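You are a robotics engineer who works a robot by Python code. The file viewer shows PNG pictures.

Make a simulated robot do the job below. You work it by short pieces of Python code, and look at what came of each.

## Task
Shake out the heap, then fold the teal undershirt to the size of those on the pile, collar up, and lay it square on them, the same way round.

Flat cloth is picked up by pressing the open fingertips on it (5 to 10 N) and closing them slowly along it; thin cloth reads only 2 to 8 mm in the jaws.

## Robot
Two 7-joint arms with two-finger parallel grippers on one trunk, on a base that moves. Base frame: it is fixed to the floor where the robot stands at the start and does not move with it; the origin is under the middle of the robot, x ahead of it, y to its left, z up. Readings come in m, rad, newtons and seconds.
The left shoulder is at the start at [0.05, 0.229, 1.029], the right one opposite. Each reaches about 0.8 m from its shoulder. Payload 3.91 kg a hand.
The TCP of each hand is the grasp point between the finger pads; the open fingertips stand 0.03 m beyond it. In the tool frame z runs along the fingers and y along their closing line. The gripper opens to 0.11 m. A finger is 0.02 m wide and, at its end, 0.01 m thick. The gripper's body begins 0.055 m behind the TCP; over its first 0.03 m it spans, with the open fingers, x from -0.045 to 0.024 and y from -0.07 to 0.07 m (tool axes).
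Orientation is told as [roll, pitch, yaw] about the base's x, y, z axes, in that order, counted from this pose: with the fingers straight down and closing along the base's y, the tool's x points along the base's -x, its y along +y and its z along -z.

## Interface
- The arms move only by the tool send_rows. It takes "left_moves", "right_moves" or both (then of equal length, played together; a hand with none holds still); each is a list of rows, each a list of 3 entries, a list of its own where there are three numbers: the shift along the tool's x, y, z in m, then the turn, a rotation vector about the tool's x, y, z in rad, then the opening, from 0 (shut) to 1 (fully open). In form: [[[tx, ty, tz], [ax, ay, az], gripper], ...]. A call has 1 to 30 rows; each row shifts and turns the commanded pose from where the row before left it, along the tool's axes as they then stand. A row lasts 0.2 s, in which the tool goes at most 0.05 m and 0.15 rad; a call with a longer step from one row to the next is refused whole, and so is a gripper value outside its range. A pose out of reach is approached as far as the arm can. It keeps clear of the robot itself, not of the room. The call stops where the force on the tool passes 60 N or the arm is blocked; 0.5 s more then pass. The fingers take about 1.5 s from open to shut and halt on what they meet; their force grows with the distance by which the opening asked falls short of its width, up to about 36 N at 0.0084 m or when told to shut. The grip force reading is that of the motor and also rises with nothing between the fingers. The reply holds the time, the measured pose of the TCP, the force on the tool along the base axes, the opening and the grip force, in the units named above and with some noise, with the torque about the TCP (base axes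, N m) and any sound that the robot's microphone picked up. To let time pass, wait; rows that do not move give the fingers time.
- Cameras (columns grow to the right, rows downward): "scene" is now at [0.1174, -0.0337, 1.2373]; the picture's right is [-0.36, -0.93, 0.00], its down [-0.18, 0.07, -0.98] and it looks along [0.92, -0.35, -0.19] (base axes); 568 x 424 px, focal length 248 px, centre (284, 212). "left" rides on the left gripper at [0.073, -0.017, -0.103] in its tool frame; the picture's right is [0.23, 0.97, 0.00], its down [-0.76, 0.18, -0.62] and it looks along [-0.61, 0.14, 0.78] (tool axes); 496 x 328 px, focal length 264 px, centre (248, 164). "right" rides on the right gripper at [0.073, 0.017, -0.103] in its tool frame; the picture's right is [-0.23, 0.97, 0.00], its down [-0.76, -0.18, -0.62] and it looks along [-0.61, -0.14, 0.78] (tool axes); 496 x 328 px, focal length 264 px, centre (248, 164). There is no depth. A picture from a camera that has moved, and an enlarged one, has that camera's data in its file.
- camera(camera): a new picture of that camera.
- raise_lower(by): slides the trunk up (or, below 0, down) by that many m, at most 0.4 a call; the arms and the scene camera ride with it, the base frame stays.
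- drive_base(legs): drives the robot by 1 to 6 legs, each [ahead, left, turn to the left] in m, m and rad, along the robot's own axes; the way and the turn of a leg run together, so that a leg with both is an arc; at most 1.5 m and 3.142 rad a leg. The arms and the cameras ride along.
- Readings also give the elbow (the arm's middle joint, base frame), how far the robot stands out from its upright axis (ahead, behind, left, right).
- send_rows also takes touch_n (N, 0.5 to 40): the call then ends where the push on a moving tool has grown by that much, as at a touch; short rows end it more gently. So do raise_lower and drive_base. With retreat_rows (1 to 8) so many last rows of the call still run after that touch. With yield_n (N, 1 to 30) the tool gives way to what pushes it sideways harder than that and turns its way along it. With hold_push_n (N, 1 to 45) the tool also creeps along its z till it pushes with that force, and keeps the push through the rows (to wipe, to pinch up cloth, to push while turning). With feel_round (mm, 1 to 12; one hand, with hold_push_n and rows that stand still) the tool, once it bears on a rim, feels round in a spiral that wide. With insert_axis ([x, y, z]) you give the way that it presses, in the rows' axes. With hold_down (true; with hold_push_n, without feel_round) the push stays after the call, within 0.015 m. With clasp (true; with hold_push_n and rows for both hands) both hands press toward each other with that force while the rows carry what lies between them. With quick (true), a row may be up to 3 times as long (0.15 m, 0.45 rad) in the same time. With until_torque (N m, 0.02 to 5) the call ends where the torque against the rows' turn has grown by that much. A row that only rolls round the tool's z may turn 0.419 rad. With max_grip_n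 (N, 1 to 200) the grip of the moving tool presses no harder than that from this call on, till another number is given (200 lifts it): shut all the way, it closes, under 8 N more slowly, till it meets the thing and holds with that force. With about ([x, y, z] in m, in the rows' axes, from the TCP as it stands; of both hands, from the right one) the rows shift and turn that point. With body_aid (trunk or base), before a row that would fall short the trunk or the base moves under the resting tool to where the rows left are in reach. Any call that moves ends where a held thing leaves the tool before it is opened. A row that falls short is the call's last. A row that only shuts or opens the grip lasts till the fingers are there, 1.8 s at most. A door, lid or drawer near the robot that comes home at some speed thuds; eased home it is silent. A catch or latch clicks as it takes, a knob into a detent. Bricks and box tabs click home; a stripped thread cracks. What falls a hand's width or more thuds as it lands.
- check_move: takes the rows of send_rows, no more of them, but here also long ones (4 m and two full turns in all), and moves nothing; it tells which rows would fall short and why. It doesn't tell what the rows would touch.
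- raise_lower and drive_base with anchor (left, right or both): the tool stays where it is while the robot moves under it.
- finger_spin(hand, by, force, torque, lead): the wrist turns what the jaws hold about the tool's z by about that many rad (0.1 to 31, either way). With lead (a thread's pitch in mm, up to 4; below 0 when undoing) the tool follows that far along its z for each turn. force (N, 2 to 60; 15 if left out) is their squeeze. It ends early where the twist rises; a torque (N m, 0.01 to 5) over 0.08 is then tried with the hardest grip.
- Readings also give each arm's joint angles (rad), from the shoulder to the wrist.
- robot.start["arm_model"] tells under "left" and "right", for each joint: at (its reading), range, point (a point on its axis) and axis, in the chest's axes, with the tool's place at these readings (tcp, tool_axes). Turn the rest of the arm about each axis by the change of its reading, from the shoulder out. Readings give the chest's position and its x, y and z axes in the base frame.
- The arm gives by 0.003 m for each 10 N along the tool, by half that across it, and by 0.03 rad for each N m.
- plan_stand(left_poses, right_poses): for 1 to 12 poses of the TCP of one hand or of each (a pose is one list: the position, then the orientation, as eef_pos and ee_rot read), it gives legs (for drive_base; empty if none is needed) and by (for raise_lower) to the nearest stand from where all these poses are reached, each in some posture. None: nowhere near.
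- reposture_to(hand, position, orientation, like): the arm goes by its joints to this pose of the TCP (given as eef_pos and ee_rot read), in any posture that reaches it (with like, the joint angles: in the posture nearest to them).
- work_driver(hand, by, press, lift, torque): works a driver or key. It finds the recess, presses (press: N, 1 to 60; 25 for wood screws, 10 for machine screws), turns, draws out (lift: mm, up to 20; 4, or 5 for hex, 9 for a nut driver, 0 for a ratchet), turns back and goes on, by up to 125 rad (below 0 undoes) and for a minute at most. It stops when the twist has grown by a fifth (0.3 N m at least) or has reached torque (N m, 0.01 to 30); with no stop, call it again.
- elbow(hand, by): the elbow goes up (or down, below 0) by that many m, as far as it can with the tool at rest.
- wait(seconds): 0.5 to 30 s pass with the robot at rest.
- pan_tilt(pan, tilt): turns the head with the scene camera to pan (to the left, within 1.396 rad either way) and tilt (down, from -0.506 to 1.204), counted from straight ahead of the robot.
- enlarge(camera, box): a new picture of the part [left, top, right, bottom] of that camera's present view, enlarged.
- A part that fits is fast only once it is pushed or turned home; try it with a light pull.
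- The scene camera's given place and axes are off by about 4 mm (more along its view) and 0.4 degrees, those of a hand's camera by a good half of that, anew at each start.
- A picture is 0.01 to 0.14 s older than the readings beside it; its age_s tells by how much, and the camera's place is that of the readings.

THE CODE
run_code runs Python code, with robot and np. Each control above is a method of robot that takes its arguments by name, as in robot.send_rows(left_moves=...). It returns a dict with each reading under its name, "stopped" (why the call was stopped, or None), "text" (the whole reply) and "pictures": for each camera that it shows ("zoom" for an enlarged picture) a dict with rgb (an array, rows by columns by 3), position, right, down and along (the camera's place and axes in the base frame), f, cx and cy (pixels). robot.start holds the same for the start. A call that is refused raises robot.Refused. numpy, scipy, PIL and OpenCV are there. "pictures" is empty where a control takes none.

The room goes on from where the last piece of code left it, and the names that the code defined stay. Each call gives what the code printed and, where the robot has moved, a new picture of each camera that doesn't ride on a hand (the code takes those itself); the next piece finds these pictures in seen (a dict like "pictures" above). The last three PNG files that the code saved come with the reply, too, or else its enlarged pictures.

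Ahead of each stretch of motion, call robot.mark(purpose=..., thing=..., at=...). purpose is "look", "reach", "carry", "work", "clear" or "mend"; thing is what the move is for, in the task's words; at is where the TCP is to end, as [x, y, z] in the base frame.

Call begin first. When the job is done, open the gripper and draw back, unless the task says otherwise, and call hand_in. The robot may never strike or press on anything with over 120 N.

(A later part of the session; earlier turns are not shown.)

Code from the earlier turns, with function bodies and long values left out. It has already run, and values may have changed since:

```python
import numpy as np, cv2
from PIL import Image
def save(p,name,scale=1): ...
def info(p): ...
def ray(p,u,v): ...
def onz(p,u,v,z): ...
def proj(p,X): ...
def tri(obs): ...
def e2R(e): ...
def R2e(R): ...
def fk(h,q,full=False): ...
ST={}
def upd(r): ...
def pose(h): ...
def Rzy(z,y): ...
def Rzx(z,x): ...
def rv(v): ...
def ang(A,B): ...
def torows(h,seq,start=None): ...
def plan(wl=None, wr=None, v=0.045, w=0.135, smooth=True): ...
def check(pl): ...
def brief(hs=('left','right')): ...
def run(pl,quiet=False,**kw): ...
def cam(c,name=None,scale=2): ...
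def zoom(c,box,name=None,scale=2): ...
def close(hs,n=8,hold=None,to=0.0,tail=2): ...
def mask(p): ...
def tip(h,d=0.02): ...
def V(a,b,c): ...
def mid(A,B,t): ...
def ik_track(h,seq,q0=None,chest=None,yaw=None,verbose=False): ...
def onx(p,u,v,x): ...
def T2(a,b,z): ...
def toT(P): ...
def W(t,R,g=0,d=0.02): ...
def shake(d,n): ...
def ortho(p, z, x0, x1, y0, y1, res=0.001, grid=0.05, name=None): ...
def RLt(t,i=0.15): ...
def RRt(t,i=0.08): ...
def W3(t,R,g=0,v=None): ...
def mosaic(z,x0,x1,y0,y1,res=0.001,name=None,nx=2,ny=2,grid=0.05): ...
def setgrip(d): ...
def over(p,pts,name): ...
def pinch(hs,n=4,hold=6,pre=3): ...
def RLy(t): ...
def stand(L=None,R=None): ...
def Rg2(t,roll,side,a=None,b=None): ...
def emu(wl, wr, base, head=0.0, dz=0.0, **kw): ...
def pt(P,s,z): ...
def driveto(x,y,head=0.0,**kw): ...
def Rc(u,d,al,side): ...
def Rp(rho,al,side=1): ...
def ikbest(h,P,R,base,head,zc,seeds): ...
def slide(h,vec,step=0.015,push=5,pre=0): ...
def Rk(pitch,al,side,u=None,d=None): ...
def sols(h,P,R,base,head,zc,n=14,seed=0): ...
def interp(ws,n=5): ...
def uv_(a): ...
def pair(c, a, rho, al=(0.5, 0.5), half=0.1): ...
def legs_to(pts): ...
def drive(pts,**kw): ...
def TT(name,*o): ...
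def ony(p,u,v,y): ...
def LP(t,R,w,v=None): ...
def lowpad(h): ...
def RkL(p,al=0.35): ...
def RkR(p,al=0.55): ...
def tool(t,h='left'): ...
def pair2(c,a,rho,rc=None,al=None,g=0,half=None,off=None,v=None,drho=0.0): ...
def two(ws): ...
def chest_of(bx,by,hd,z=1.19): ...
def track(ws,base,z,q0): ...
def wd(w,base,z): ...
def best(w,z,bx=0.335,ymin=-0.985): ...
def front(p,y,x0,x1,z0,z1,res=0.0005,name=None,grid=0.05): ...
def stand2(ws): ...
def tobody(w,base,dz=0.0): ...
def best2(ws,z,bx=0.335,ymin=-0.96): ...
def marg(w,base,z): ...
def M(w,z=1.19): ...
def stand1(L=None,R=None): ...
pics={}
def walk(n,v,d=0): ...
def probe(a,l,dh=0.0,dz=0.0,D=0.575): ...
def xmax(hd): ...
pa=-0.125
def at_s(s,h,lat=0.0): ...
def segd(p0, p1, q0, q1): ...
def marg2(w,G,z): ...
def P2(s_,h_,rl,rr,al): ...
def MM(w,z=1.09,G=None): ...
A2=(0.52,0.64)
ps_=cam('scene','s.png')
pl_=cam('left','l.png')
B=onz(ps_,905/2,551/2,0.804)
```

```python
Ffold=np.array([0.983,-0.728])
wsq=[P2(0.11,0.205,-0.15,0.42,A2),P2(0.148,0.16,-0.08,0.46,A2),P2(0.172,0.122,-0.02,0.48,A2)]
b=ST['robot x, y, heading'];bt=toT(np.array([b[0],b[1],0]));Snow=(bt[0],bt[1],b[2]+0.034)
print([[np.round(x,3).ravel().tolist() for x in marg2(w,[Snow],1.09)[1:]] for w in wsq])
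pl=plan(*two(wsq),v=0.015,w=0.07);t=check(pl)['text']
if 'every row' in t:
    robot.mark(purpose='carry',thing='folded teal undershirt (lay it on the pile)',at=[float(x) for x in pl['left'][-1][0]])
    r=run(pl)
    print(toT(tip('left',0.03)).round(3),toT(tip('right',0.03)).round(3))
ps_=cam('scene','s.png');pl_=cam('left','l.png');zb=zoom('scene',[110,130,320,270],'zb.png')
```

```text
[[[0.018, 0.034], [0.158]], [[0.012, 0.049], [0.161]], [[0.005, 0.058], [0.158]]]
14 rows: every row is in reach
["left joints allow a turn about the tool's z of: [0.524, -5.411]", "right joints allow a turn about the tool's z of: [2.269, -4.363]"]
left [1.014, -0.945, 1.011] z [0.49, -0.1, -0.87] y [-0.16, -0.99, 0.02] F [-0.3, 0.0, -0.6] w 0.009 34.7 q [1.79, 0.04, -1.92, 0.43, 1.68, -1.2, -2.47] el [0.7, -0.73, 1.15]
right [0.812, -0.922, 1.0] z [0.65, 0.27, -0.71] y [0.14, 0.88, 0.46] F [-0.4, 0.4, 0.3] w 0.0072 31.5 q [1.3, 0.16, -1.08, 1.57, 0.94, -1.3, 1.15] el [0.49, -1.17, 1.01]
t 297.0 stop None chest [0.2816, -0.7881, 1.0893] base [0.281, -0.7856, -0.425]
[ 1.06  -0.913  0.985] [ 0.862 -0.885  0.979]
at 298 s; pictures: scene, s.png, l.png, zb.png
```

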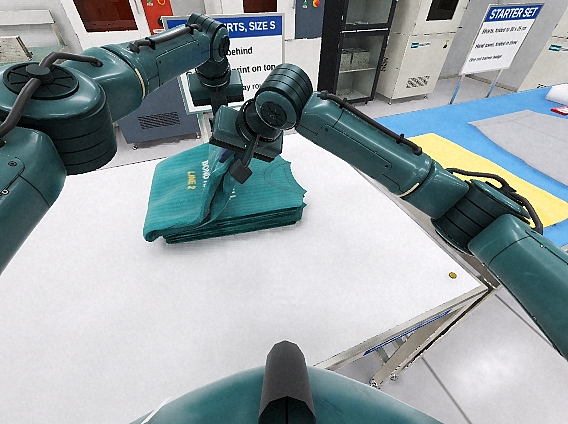

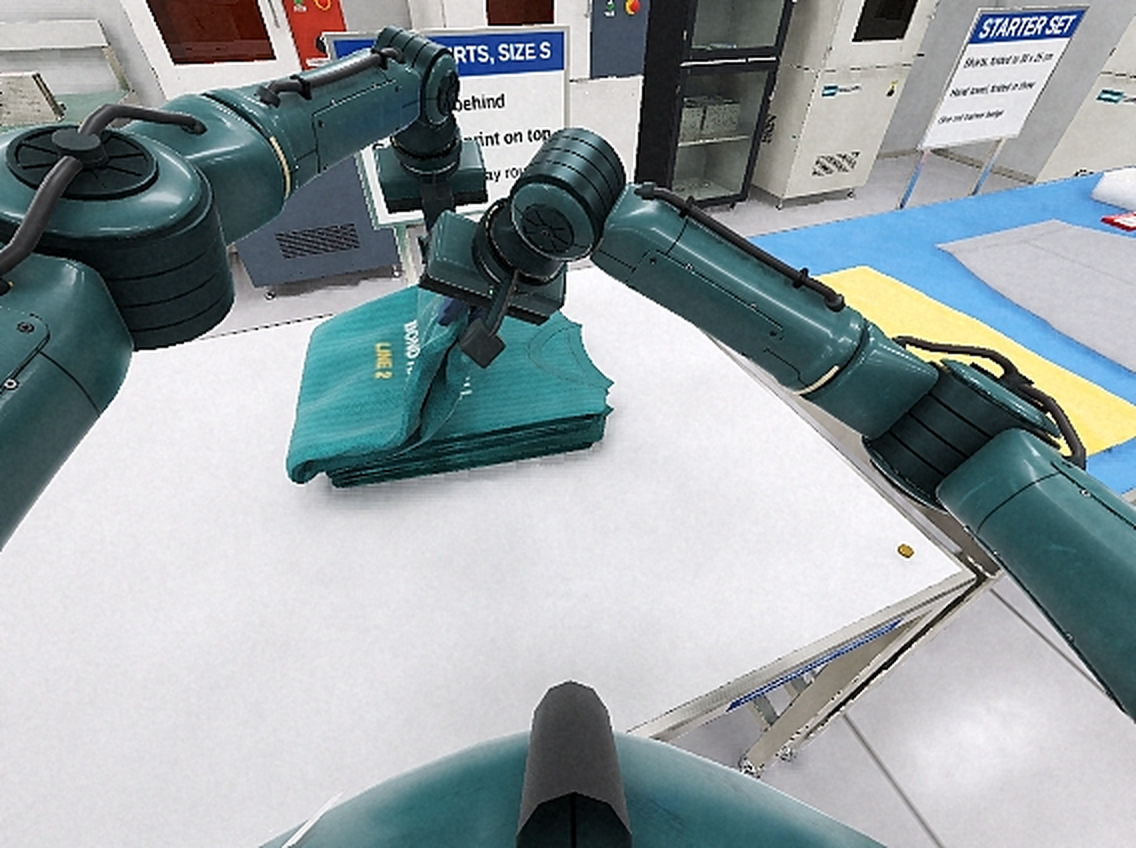

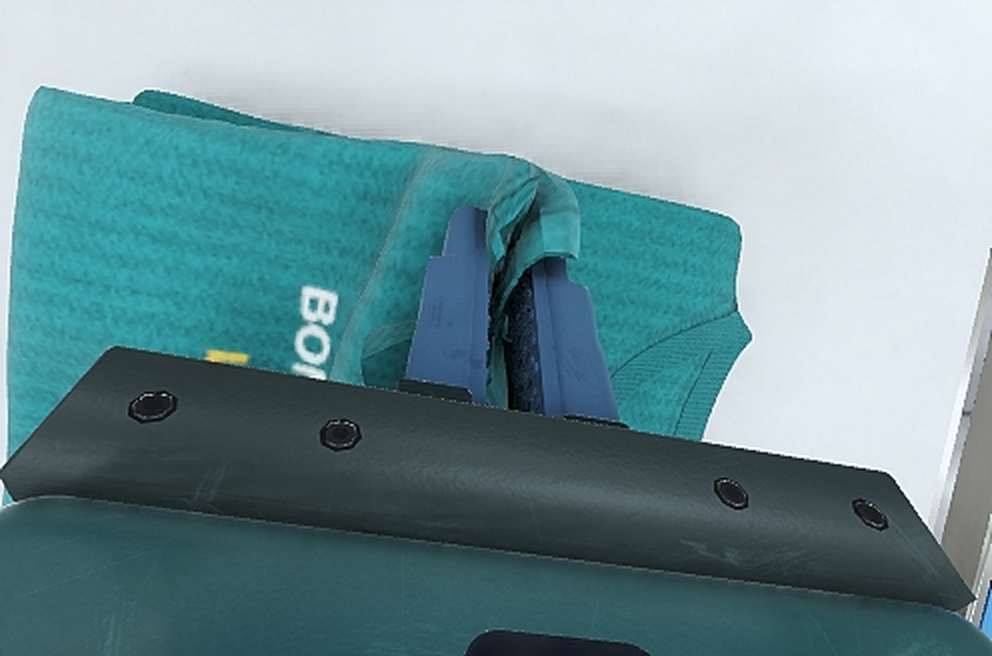

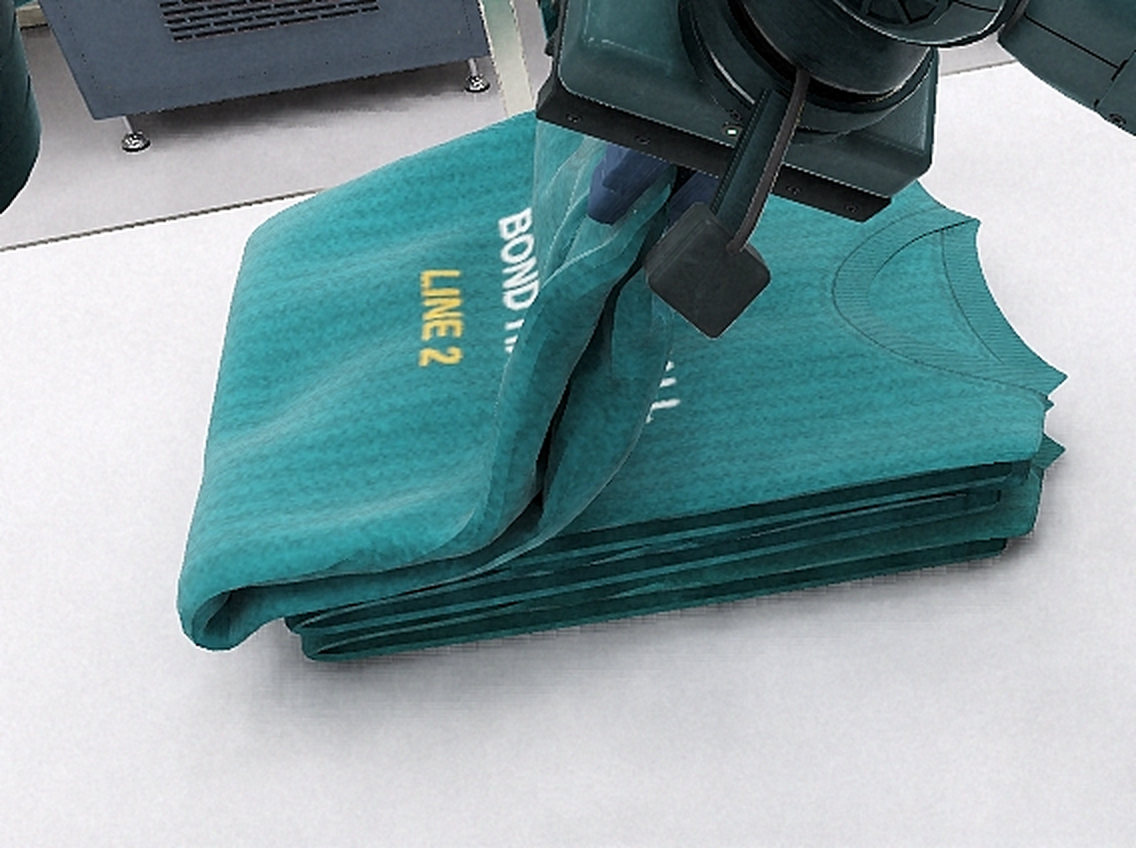

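```python
def sl(t): # table point -> (s, lat) of the pile
    d=np.array(t[:2])-Ffold;return np.array([d[0]*np.sin(pa)-d[1]*np.cos(pa),d[0]*np.cos(pa)+d[1]*np.sin(pa)]).round(3)
print('near fold',[sl(toT(onz(zb,205/2,645/2,z))) for z in (0.835,0.845,0.855)],'near edge',[sl(toT(onz(zb,400/2,597/2,z))) for z in (0.862,)],'pile near',sl(toT(onz(zb,700/2,510/2,0.857))),sl(toT(onz(zb,1035/2,455/2,0.857))))
print('far fold',sl(toT(onz(pl_,40/2,90/2,0.86))),'far edge',sl(toT(onz(pl_,250/2,128/2,0.875))),'pile far',sl(toT(onz(pl_,145/2,92/2,0.855))),sl(toT(onz(pl_,738/2,218/2,0.857))))
TT('B',(pl_,302,287),(zb,499,218));print(sl(TT('L',(pl_,207,351),(zb,422,271))), 'pile L',sl([0.999,-0.855]))
Wnow=[pose('left')+(0,),pose('right')+(0,)]
for S in ((0.314,-0.955,-0.35),(0.314,-0.97,-0.35),(0.318,-0.975,-0.32),(0.309,-0.955,-0.39),(0.309,-0.97,-0.39)):
    print(S,[[np.round(x,3).ravel().tolist() for x in marg2(w,[S],1.09)[1:]] for w in (Wnow,P2(0.28,0.035,0.6,0.9,A2),P2(0.28,0.035,0.75,1.0,A2))])
```

```text
near fold [array([-0.03 , -0.139]), array([-0.026, -0.149]), array([-0.021, -0.159])] near edge [array([ 0.052, -0.16 ])] pile near [ 0.171 -0.136] [ 0.317 -0.139]
far fold [-0.024  0.127] far edge [0.07  0.129] pile far [0.016 0.137] [0.322 0.141]
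B [ 1.034 -0.838  0.889] [[-1.9, -0.3], [1.8, 0.0]]
L [ 1.002 -0.797  0.888] [[-1.9, -0.2], [1.8, 0.2]]
[0.066 0.028] pile L [0.124 0.032]
(0.314, -0.955, -0.35) [[[0.073, 0.011], [0.165]], [[0.008, 0.064], [0.133]], [[-0.005, 0.067], [0.115]]]
(0.314, -0.97, -0.35) [[[0.076, 0.006], [0.163]], [[0.016, 0.06], [0.137]], [[0.004, 0.063], [0.12]]]
(0.318, -0.975, -0.32) [[[0.075, 0.008], [0.163]], [[0.016, 0.063], [0.136]], [[0.004, 0.066], [0.119]]]
(0.309, -0.955, -0.39) [[[0.077, 0.004], [0.165]], [[0.013, 0.057], [0.136]], [[0.001, 0.06], [0.117]]]
(0.309, -0.97, -0.39) [[[0.08, -0.0], [0.163]], [[0.022, 0.053], [0.139]], [[0.01, 0.056], [0.123]]]
at 298 s; pictures: none, as the robot has not moved
```

```python
robot.mark(purpose='carry',thing='folded teal undershirt (lay it on the pile; base moves under the resting hands)',at=[float(x) for x in pose('left')[0]])
r=drive([(0.316,-0.972,-0.325)],anchor='both');brief();print([l for l in r['text'].split('\n') if l.split(':')[0] not in robot.start])
print(toT(tip('left',0.03)).round(3),toT(tip('right',0.03)).round(3))
ps_=cam('scene','s.png');pl_=cam('left','l.png');pr_=cam('right','r.png')
```

```text
[[0.077, -0.181, 0.066]] -> [ 0.317 -0.97 ] -0.319 None t 303.1
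left [1.014, -0.944, 1.011] z [0.48, -0.1, -0.87] y [-0.16, -0.99, 0.02] F [-0.4, 0.2, -0.7] w 0.009 34.8 q [1.98, 0.59, -2.04, 1.12, 1.65, -1.1, -2.41] el [0.7, -0.72, 1.19]
right [0.813, -0.92, 1.0] z [0.65, 0.27, -0.71] y [0.14, 0.88, 0.46] F [0.0, 0.0, 0.3] w 0.0072 31.7 q [1.35, -0.27, -1.18, 1.34, 0.72, -1.35, 1.43] el [0.56, -1.22, 1.03]
t 303.1 stop None chest [0.2845, -0.9816, 1.089] base [0.2839, -0.98, -0.353]
[]
[ 1.06  -0.911  0.985] [ 0.863 -0.883  0.979]
at 303 s; pictures: scene, s.png, l.png, r.png
```

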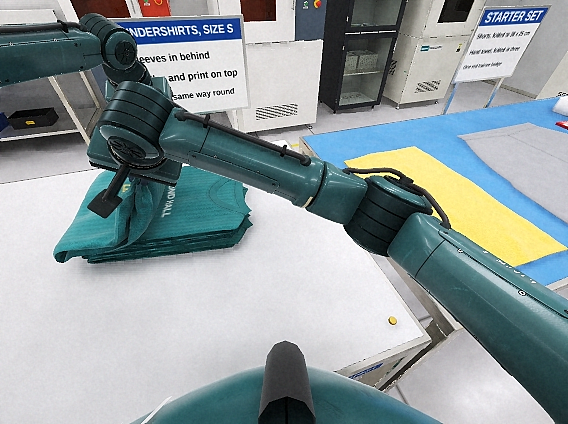

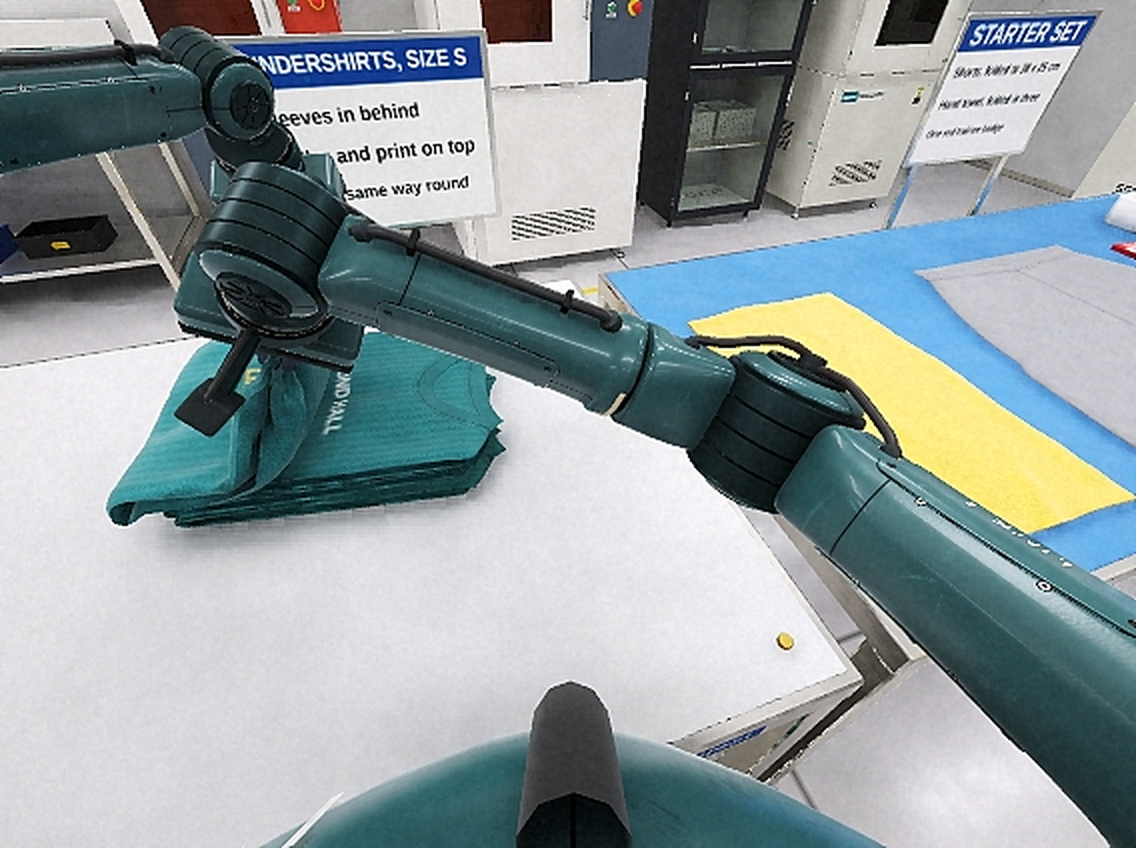

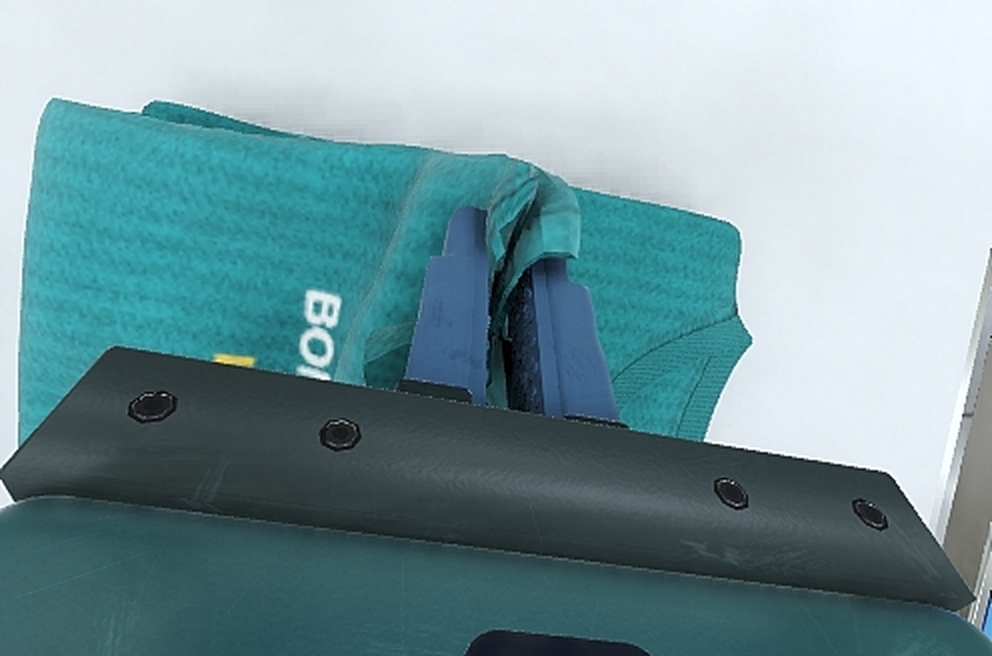

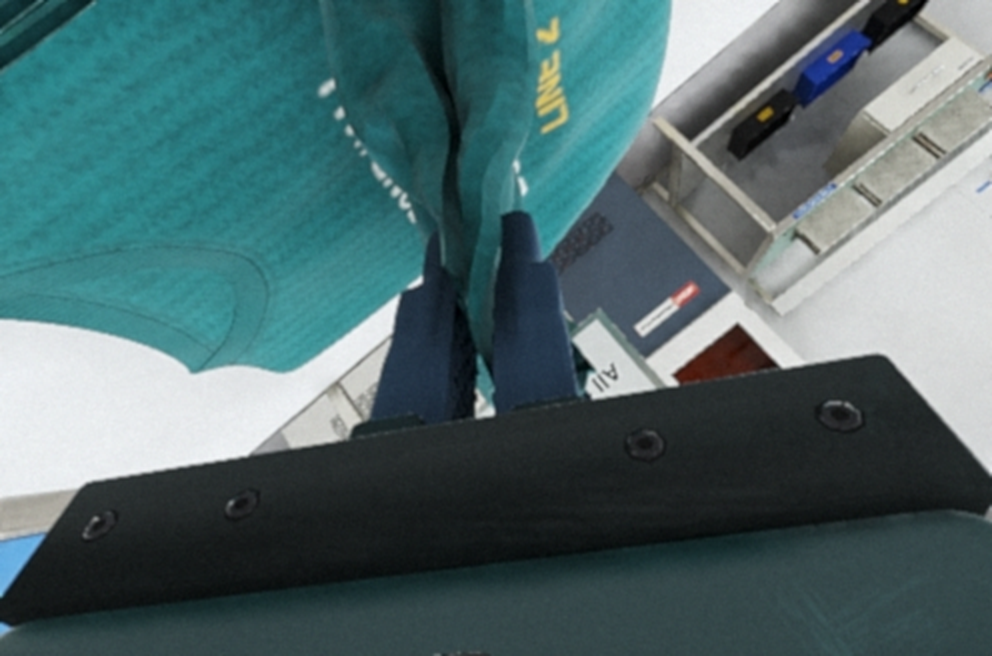

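```python
print('far fold',sl(toT(onz(pl_,52/2,100/2,0.86))),'pile far',sl(toT(onz(pl_,152/2,102/2,0.855))),sl(toT(onz(pl_,738/2,224/2,0.857))),'tip',sl(toT(onz(pl_,751/2,341/2,0.858))))
zb=zoom('scene',[40,140,270,290],'zb0.png')
def P3(s_,h_,rl,rr,al,lat=0.0,rc=None,**k): return pair2(at_s(s_,h_,lat),pa,rr,0.5*min(1,s_/0.14) if rc is None else rc,al,drho=rl-rr,**k)
wsq=[P3(0.21,0.11,0.2,0.6,A2,0.008),P3(0.24,0.078,0.4,0.75,(0.5,0.6),0.011,0.8)]
b=ST['robot x, y, heading'];bt=toT(np.array([b[0],b[1],0]));Snow=(bt[0],bt[1],b[2]+0.034)
print([[np.round(x,3).ravel().tolist() for x in marg2(w,[Snow],1.09)[1:]] for w in wsq])
pl=plan(*two(wsq),v=0.012,w=0.07);t=check(pl)['text']
if 'every row' in t:
    robot.mark(purpose='carry',thing='folded teal undershirt (lay it on the pile)',at=[float(x) for x in pl['left'][-1][0]])
    r=run(pl)
    print(sl(toT(tip('left',0.03))),sl(toT(tip('right',0.03))))
pl_=cam('left','l.png');zb=zoom('scene',[40,140,270,290],'zb.png')
```

```text
far fold [-0.022  0.124] pile far [0.017 0.133] [0.321 0.137] tip [0.347 0.074]
[[[0.052, 0.029], [0.152]], [[0.028, 0.045], [0.139]]]
9 rows: every row is in reach
["left joints allow a turn about the tool's z of: [0.524, -5.411]", "right joints allow a turn about the tool's z of: [2.094, -6.283]"]
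left [1.013, -1.026, 0.965] z [0.53, 0.26, -0.81] y [-0.15, -0.91, -0.39] F [-0.1, 0.3, -0.6] w 0.009 34.8 q [1.83, 0.15, -2.14, 0.77, 1.5, -1.29, -2.41] el [0.7, -0.86, 1.16]
right [0.812, -0.996, 0.954] z [0.65, 0.47, -0.6] y [0.12, 0.72, 0.68] F [-0.2, 0.1, 0.5] w 0.0072 31.4 q [1.1, 0.03, -1.09, 1.58, 0.75, -1.11, 1.38] el [0.52, -1.3, 0.96]
t 305.5 stop None chest [0.2845, -0.9816, 1.089] base [0.2839, -0.98, -0.353]
[0.243 0.11 ] [ 0.238 -0.089]
at 306 s; pictures: scene, zb0.png, l.png, zb.png
```

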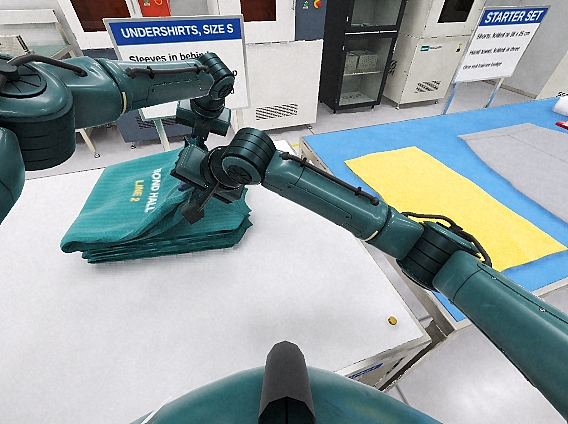

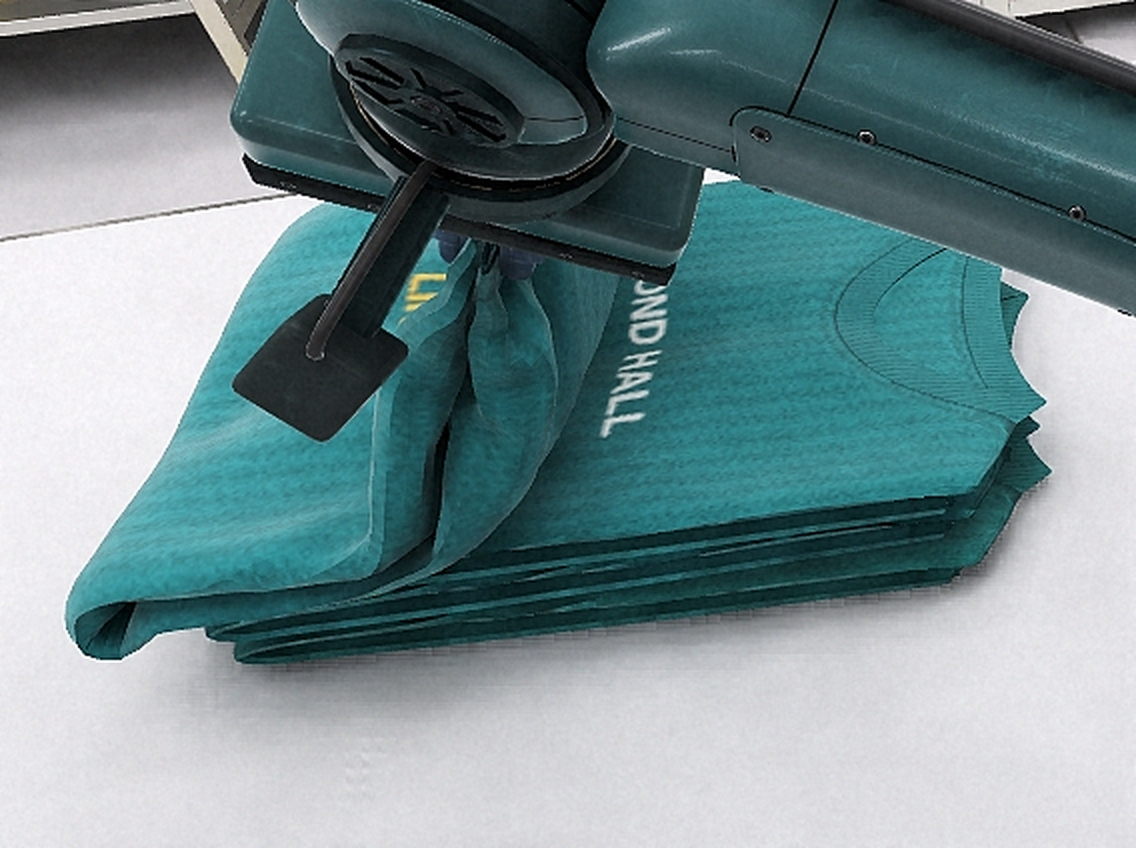

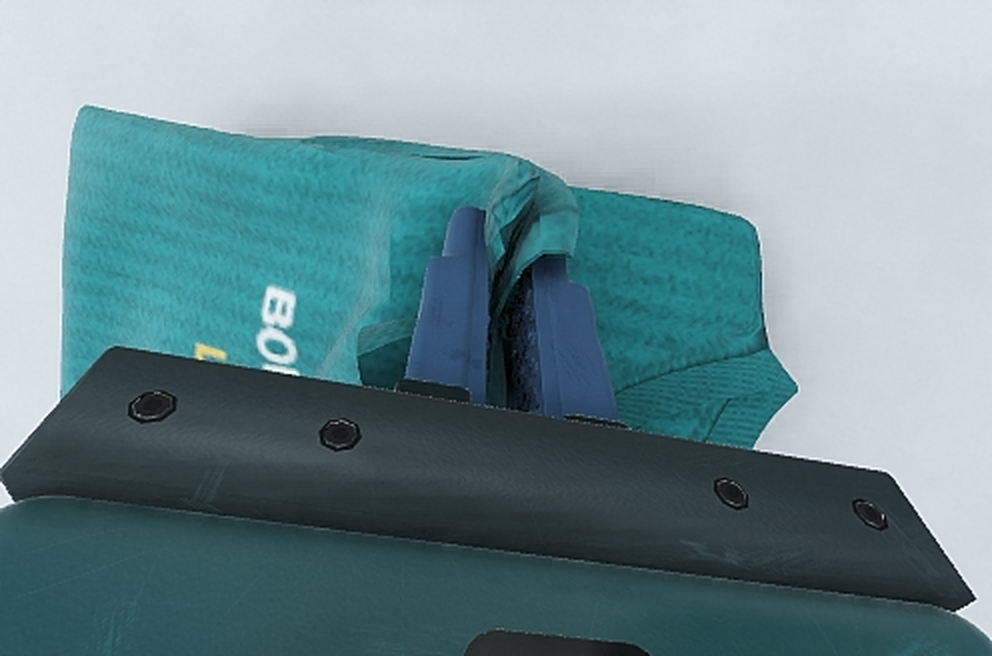

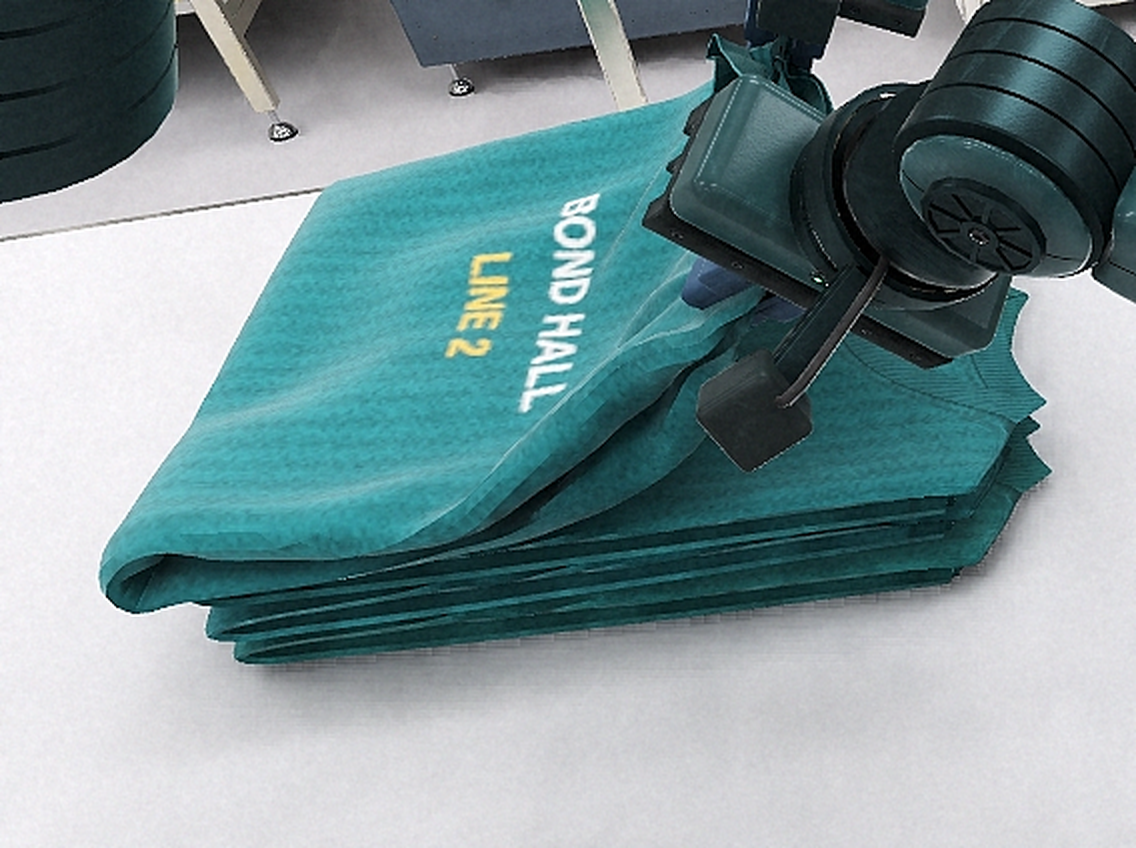

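```python
B=TT('B',(pl_,269,287),(zb,566,195));L=TT('L',(pl_,196,345),(zb,472,256));F=TT('farfold',(pl_,84,107),(zb,331,184))
print('B',sl(B),'L',sl(L),'F',sl(F),'(pile: B',sl([1.03,-0.896]),')')
print('pile (left cam): shoulder',sl(toT(onz(pl_,752/2,221/2,0.857))),'tip',sl(toT(onz(pl_,798/2,390/2,0.858))),'edge',sl(toT(onz(pl_,650/2,197/2,0.857))))
print('bundle far edge',[sl(toT(onz(pl_,u/2,v/2,z))) for u,v,z in ((84,107,0.875),(250,140,0.88),(370,137,0.872))])
print('near fold',[sl(toT(onz(zb,103/2,578/2,z))) for z in (0.865,0.875)],'bottom',sl(toT(onz(zb,135/2,612/2,0.856))),'near edge',sl(toT(onz(zb,330/2,582/2,0.863))))
print('pile near',sl(toT(onz(zb,600/2,545/2,0.857))),sl(toT(onz(zb,975/2,488/2,0.857))),'2nd fold',sl(toT(onz(zb,208/2,630/2,0.831))),'3rd fold',sl(toT(onz(zb,236/2,655/2,0.811))),'tip',sl(toT(onz(zb,1046/2,403/2,0.859))))
print('print bundle',[sl(toT(onz(zb,u/2,v/2,0.889))) for u,v in ((566,195),(521,412),(472,256),(447,357))])
zb0=np.array(Image.open('zb0.png'))
print('print pile',[sl(toT(onz(zb,u/2,v/2,0.861))) for u,v in ((602,437),)])
```

```text
B [ 1.038 -0.867  0.895] [[-2.8, -0.6], [2.3, 1.0]]
L [ 1.006 -0.823  0.889] [[-2.0, -0.3], [1.8, 0.9]]
farfold [ 1.119 -0.739  0.878] [[-3.4, -1.3], [2.5, 1.8]]
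B [0.131 0.072] L [0.091 0.035] F [-0.006  0.136] (pile: B [0.161 0.068] )
pile (left cam): shoulder [0.32  0.138] tip [0.352 0.077] edge [0.28 0.14]
bundle far edge [array([-0.006,  0.136]), array([0.102, 0.133]), array([0.157, 0.144])]
near fold [array([-0.022, -0.128]), array([-0.012, -0.138])] bottom [-0.01 -0.14] near edge [ 0.066 -0.146]
pile near [ 0.166 -0.141] [ 0.321 -0.139] 2nd fold [ 0.001 -0.132] 3rd fold [ 0.001 -0.13 ] tip [ 0.356 -0.092]
print bundle [array([0.125, 0.085]), array([ 0.136, -0.087]), array([0.089, 0.037]), array([ 0.096, -0.042])]
print pile [array([ 0.158, -0.078])]
at 306 s; pictures: none, as the robot has not moved
```

```python
wsq=[P3(0.265,0.052,0.55,0.92,(0.5,0.53),0.010,1.1),P3(0.281,0.035,0.64,1.08,(0.49,0.47),0.008,1.3,half=0.101)]
print([[np.round(x,3).ravel().tolist() for x in marg2(w,[Snow],1.09)[1:]] for w in wsq])
pl=plan(*two(wsq),v=0.010,w=0.06);t=check(pl)['text']
if 'every row' in t:
    robot.mark(purpose='carry',thing='folded teal undershirt (lay it on the pile)',at=[float(x) for x in pl['left'][-1][0]])
    r=run(pl)
    print(sl(toT(tip('left',0.03))),sl(toT(tip('right',0.03))))
pl_=cam('left','l.png');pr_=cam('right','r.png');zb=zoom('scene',[40,130,290,290],'zb.png')
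```

```text
[[[0.009, 0.059], [0.13]], [[-0.007, 0.068], [0.128]]]
8 rows: left hand would fall short: row 8 (row 8: joint 4 at its end (1 is at the shoulder); short by 0.006 m and 0.017 rad; no clear posture reaches the last pose from here; it does with the base 0.071 m ahead and -0.071 to the left; it does with the tool turned by [-0.349, -0.14, -0.367] rad about the base axes; with body_aid the robot looks for a place from which the rows are in reach)
at 306 s; pictures: scene, l.png, r.png, zb.png
```

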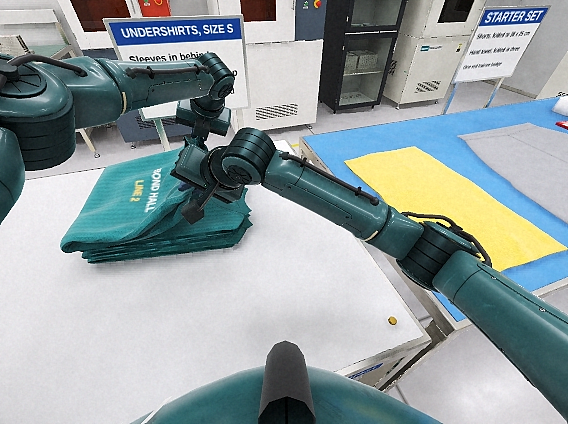

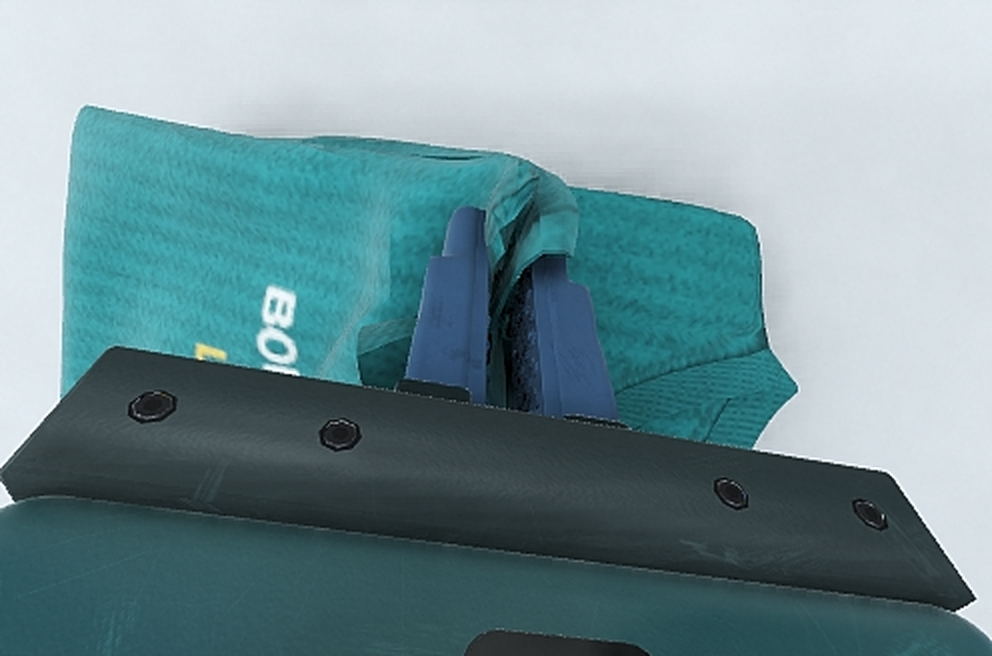

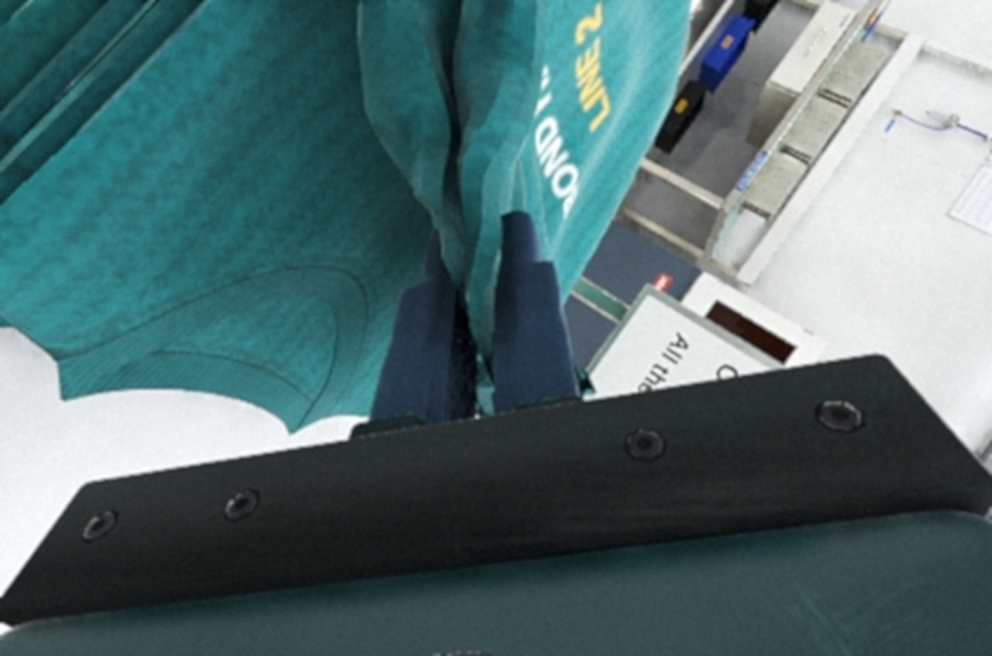

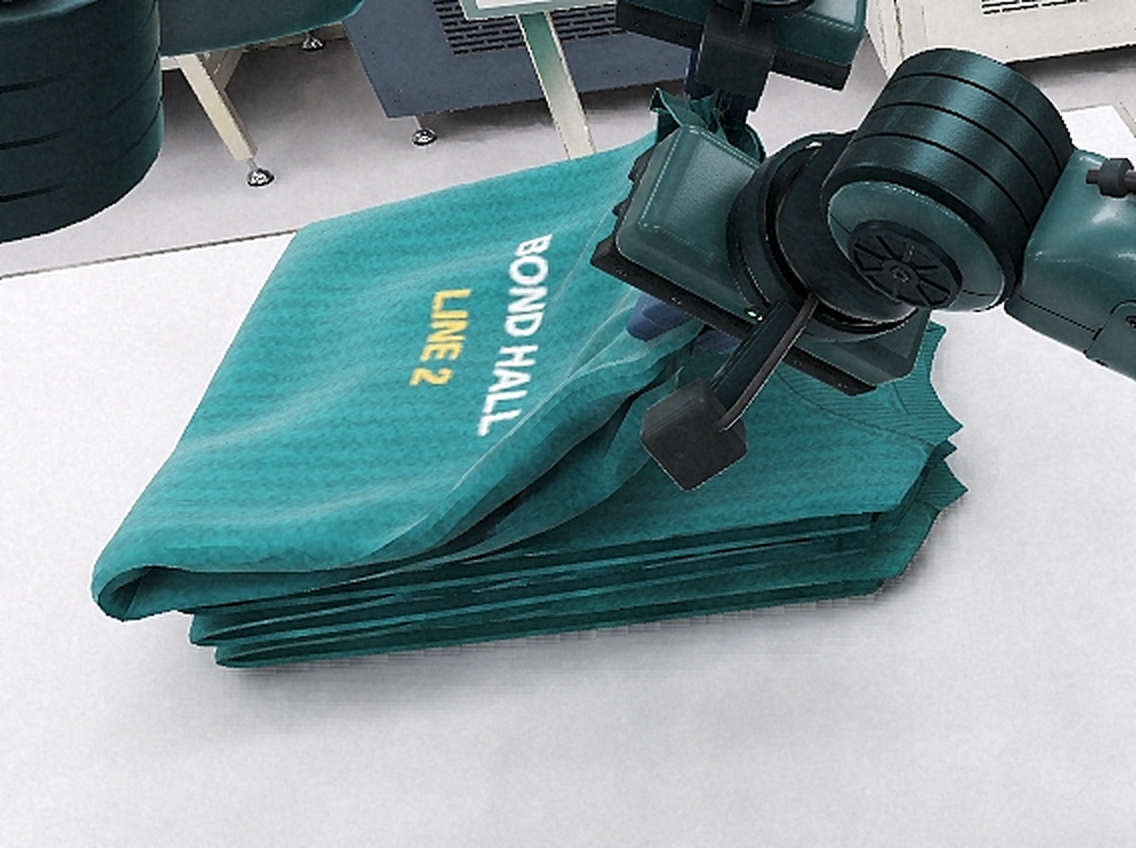

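```python
Wnow=[pose('left')+(0,),pose('right')+(0,)]
opts={'a':P3(0.281,0.035,0.5,1.05,(0.55,0.47),0.008,1.3),'b':P3(0.281,0.035,0.8,1.1,(0.38,0.47),0.008,1.3),'c':P3(0.281,0.035,0.9,1.2,(0.3,0.45),0.008,1.3),'d':P3(0.32,0.04,0.8,1.2,(0.38,0.45),0.008,1.3)}
for S in (Snow,(0.305,-0.985,-0.46),(0.30,-0.985,-0.54),(0.294,-0.985,-0.62),(0.294,-0.965,-0.62),(0.29,-0.975,-0.7)):
    print(np.round(S,3),[(k,[np.round(x,3).ravel().tolist() for x in marg2(w,[S],1.09)[1:]]) for k,w in [('now',Wnow)]+list(opts.items())])
```

```text
[ 0.317 -0.97  -0.319] [('now', [[0.028, 0.045], [0.14]]), ('a', [[0.017, 0.067], [0.145]]), ('b', [[-0.041, 0.068], [0.116]]), ('c', [[-0.065, 0.069], [0.118]]), ('d', [[-0.06, 0.08], [0.129]])]
[ 0.305 -0.985 -0.46 ] [('now', [[0.057, 0.019], [0.148]]), ('a', [[0.048, 0.039], [0.151]]), ('b', [[-0.008, 0.04], [0.116]]), ('c', [[-0.033, 0.041], [0.119]]), ('d', [[-0.027, 0.052], [0.127]])]
[ 0.3   -0.985 -0.54 ] [('now', [[0.071, 0.006], [0.151]]), ('a', [[0.062, 0.025], [0.154]]), ('b', [[0.006, 0.026], [0.124]]), ('c', [[-0.018, 0.027], [0.12]]), ('d', [[-0.013, 0.037], [0.127]])]
[ 0.294 -0.985 -0.62 ] [('now', [[0.083, -0.006], [0.153]]), ('a', [[0.075, 0.011], [0.156]]), ('b', [[0.019, 0.012], [0.13]]), ('c', [[-0.005, 0.012], [0.118]]), ('d', [[0.001, 0.022], [0.129]])]
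[ 0.294 -0.965 -0.62 ] [('now', [[0.074, -0.001], [0.154]]), ('a', [[0.065, 0.015], [0.156]]), ('b', [[0.008, 0.016], [0.126]]), ('c', [[-0.016, 0.016], [0.121]]), ('d', [[-0.011, 0.026], [0.128]])]
[ 0.29  -0.975 -0.7  ] [('now', [[0.092, -0.016], [0.155]]), ('a', [[0.084, -0.002], [0.158]]), ('b', [[0.028, -0.001], [0.134]]), ('c', [[0.004, -0.001], [0.125]]), ('d', [[0.01, 0.008], [0.136]])]
at 306 s; pictures: none, as the robot has not moved
```

```python
robot.mark(purpose='carry',thing='folded teal undershirt (lay it on the pile)',at=[float(x) for x in opts['b'][0][0]])
r=drive([(0.297,-0.984,-0.55)],anchor='both');brief()
b=ST['robot x, y, heading'];bt=toT(np.array([b[0],b[1],0]));Snow=(bt[0],bt[1],b[2]+0.034)
print(sl(toT(tip('left',0.03))),sl(toT(tip('right',0.03))))
pl_=cam('left','l.png');ps_=cam('scene');zb=zoom('scene',[0,130,250,300],'zb.png')
```

```text
[[-0.012, -0.021, -0.231]] -> [ 0.298 -0.987] -0.556 None t 309.0
left [1.013, -1.026, 0.965] z [0.53, 0.26, -0.81] y [-0.15, -0.91, -0.39] F [-0.1, 0.3, -0.6] w 0.009 34.8 q [1.96, 0.56, -2.26, 1.11, 1.44, -1.28, -2.27] el [0.73, -0.85, 1.18]
right [0.813, -0.996, 0.954] z [0.65, 0.46, -0.6] y [0.12, 0.72, 0.68] F [-0.6, -0.1, 0.7] w 0.0072 31.1 q [1.17, -0.32, -1.15, 1.19, 0.87, -0.98, 1.17] el [0.47, -1.27, 0.98]
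t 309.0 stop None chest [0.2644, -0.9954, 1.0892] base [0.2646, -0.9968, -0.59]
[0.243 0.111] [ 0.238 -0.089]
at 309 s; pictures: scene, l.png, zb.png
```

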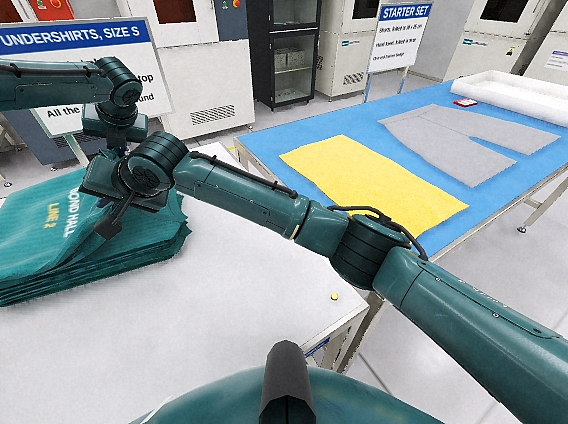

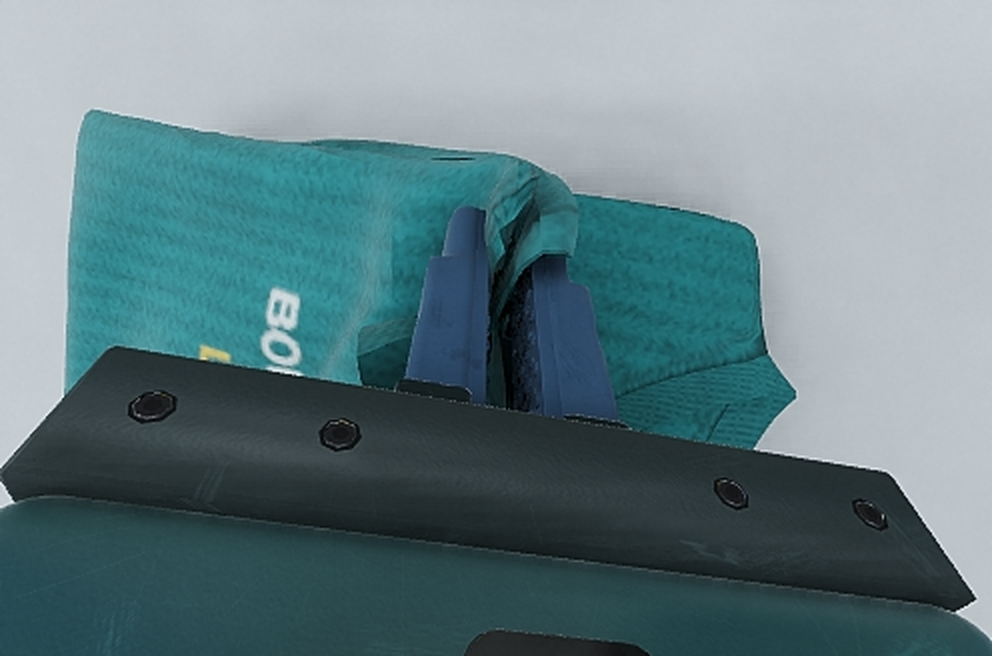

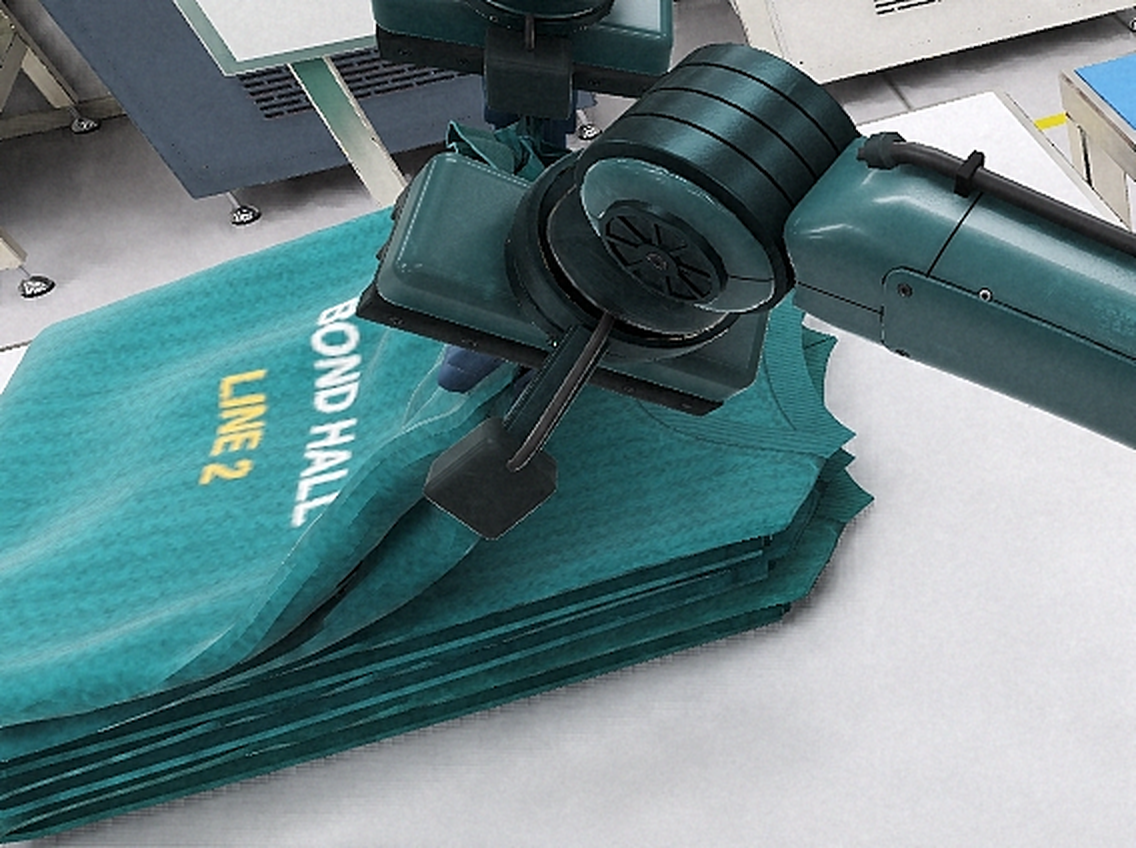

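```python
print('pile (left cam): shoulder',sl(toT(onz(pl_,752/2,228/2,0.857))),'tip',sl(toT(onz(pl_,795/2,397/2,0.858))),'bundle fold',sl(toT(onz(pl_,90/2,111/2,0.875))))
wsq=[P3(0.264,0.053,0.6,0.93,(0.44,0.53),0.009,1.1),P3(0.280,0.035,0.8,1.1,(0.385,0.47),0.006,1.3,half=0.101)]
print([[np.round(x,3).ravel().tolist() for x in marg2(w,[Snow],1.09)[1:]] for w in wsq])
pl=plan(*two(wsq),v=0.010,w=0.06);t=check(pl)['text']
if 'every row' in t:
    upd(robot.pan_tilt(pan=0.6,tilt=0.65))
    robot.mark(purpose='carry',thing='folded teal undershirt (lay it on the pile)',at=[float(x) for x in pl['left'][-1][0]])
    r=run(pl)
    print(sl(toT(tip('left',0.03))),sl(toT(tip('right',0.03))))
pl_=cam('left','l.png');pr_=cam('right','r.png');ps_=cam('scene')
def zpile(name='zb.png',p=None):
    p=cam('scene');uv=proj(p,[T2(*at_s(s_,h_,l_)) for s_ in (-0.03,0.39) for l_ in (-0.16,0.16) for h_ in (-0.06,0.06)]);lo=np.maximum(uv.min(0),0);hi=np.minimum(uv.max(0),[568,424]);return zoom('scene',[lo[0],lo[1],hi[0],hi[1]],name)
zb=zpile()
```

```text
pile (left cam): shoulder [0.32  0.136] tip [0.352 0.076] bundle fold [-0.002  0.134]
[[[0.044, 0.015], [0.142]], [[0.012, 0.023], [0.127]]]
9 rows: every row is in reach
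["left joints allow a turn about the tool's z of: [0.524, -5.585]", "right joints allow a turn about the tool's z of: [2.269, -3.665]"]
left [1.005, -1.075, 0.916] z [0.48, 0.6, -0.64] y [-0.11, -0.69, -0.72] F [0.1, 0.2, -0.6] w 0.0087 34.4 q [1.63, 0.15, -2.22, 0.51, 1.31, -1.55, -2.5] el [0.71, -0.98, 1.1]
right [0.803, -1.041, 0.906] z [0.57, 0.71, -0.41] y [0.07, 0.45, 0.89] F [-0.6, -0.1, 1.2] w 0.0072 31.3 q [0.94, -0.17, -1.01, 1.19, 1.27, -0.8, 0.75] el [0.43, -1.3, 0.92]
t 313.9 stop None chest [0.2643, -0.9954, 1.0888] base [0.2646, -0.9968, -0.59]
[0.283 0.108] [ 0.278 -0.095]
at 314 s; pictures: scene, l.png, r.png, zb.png
```

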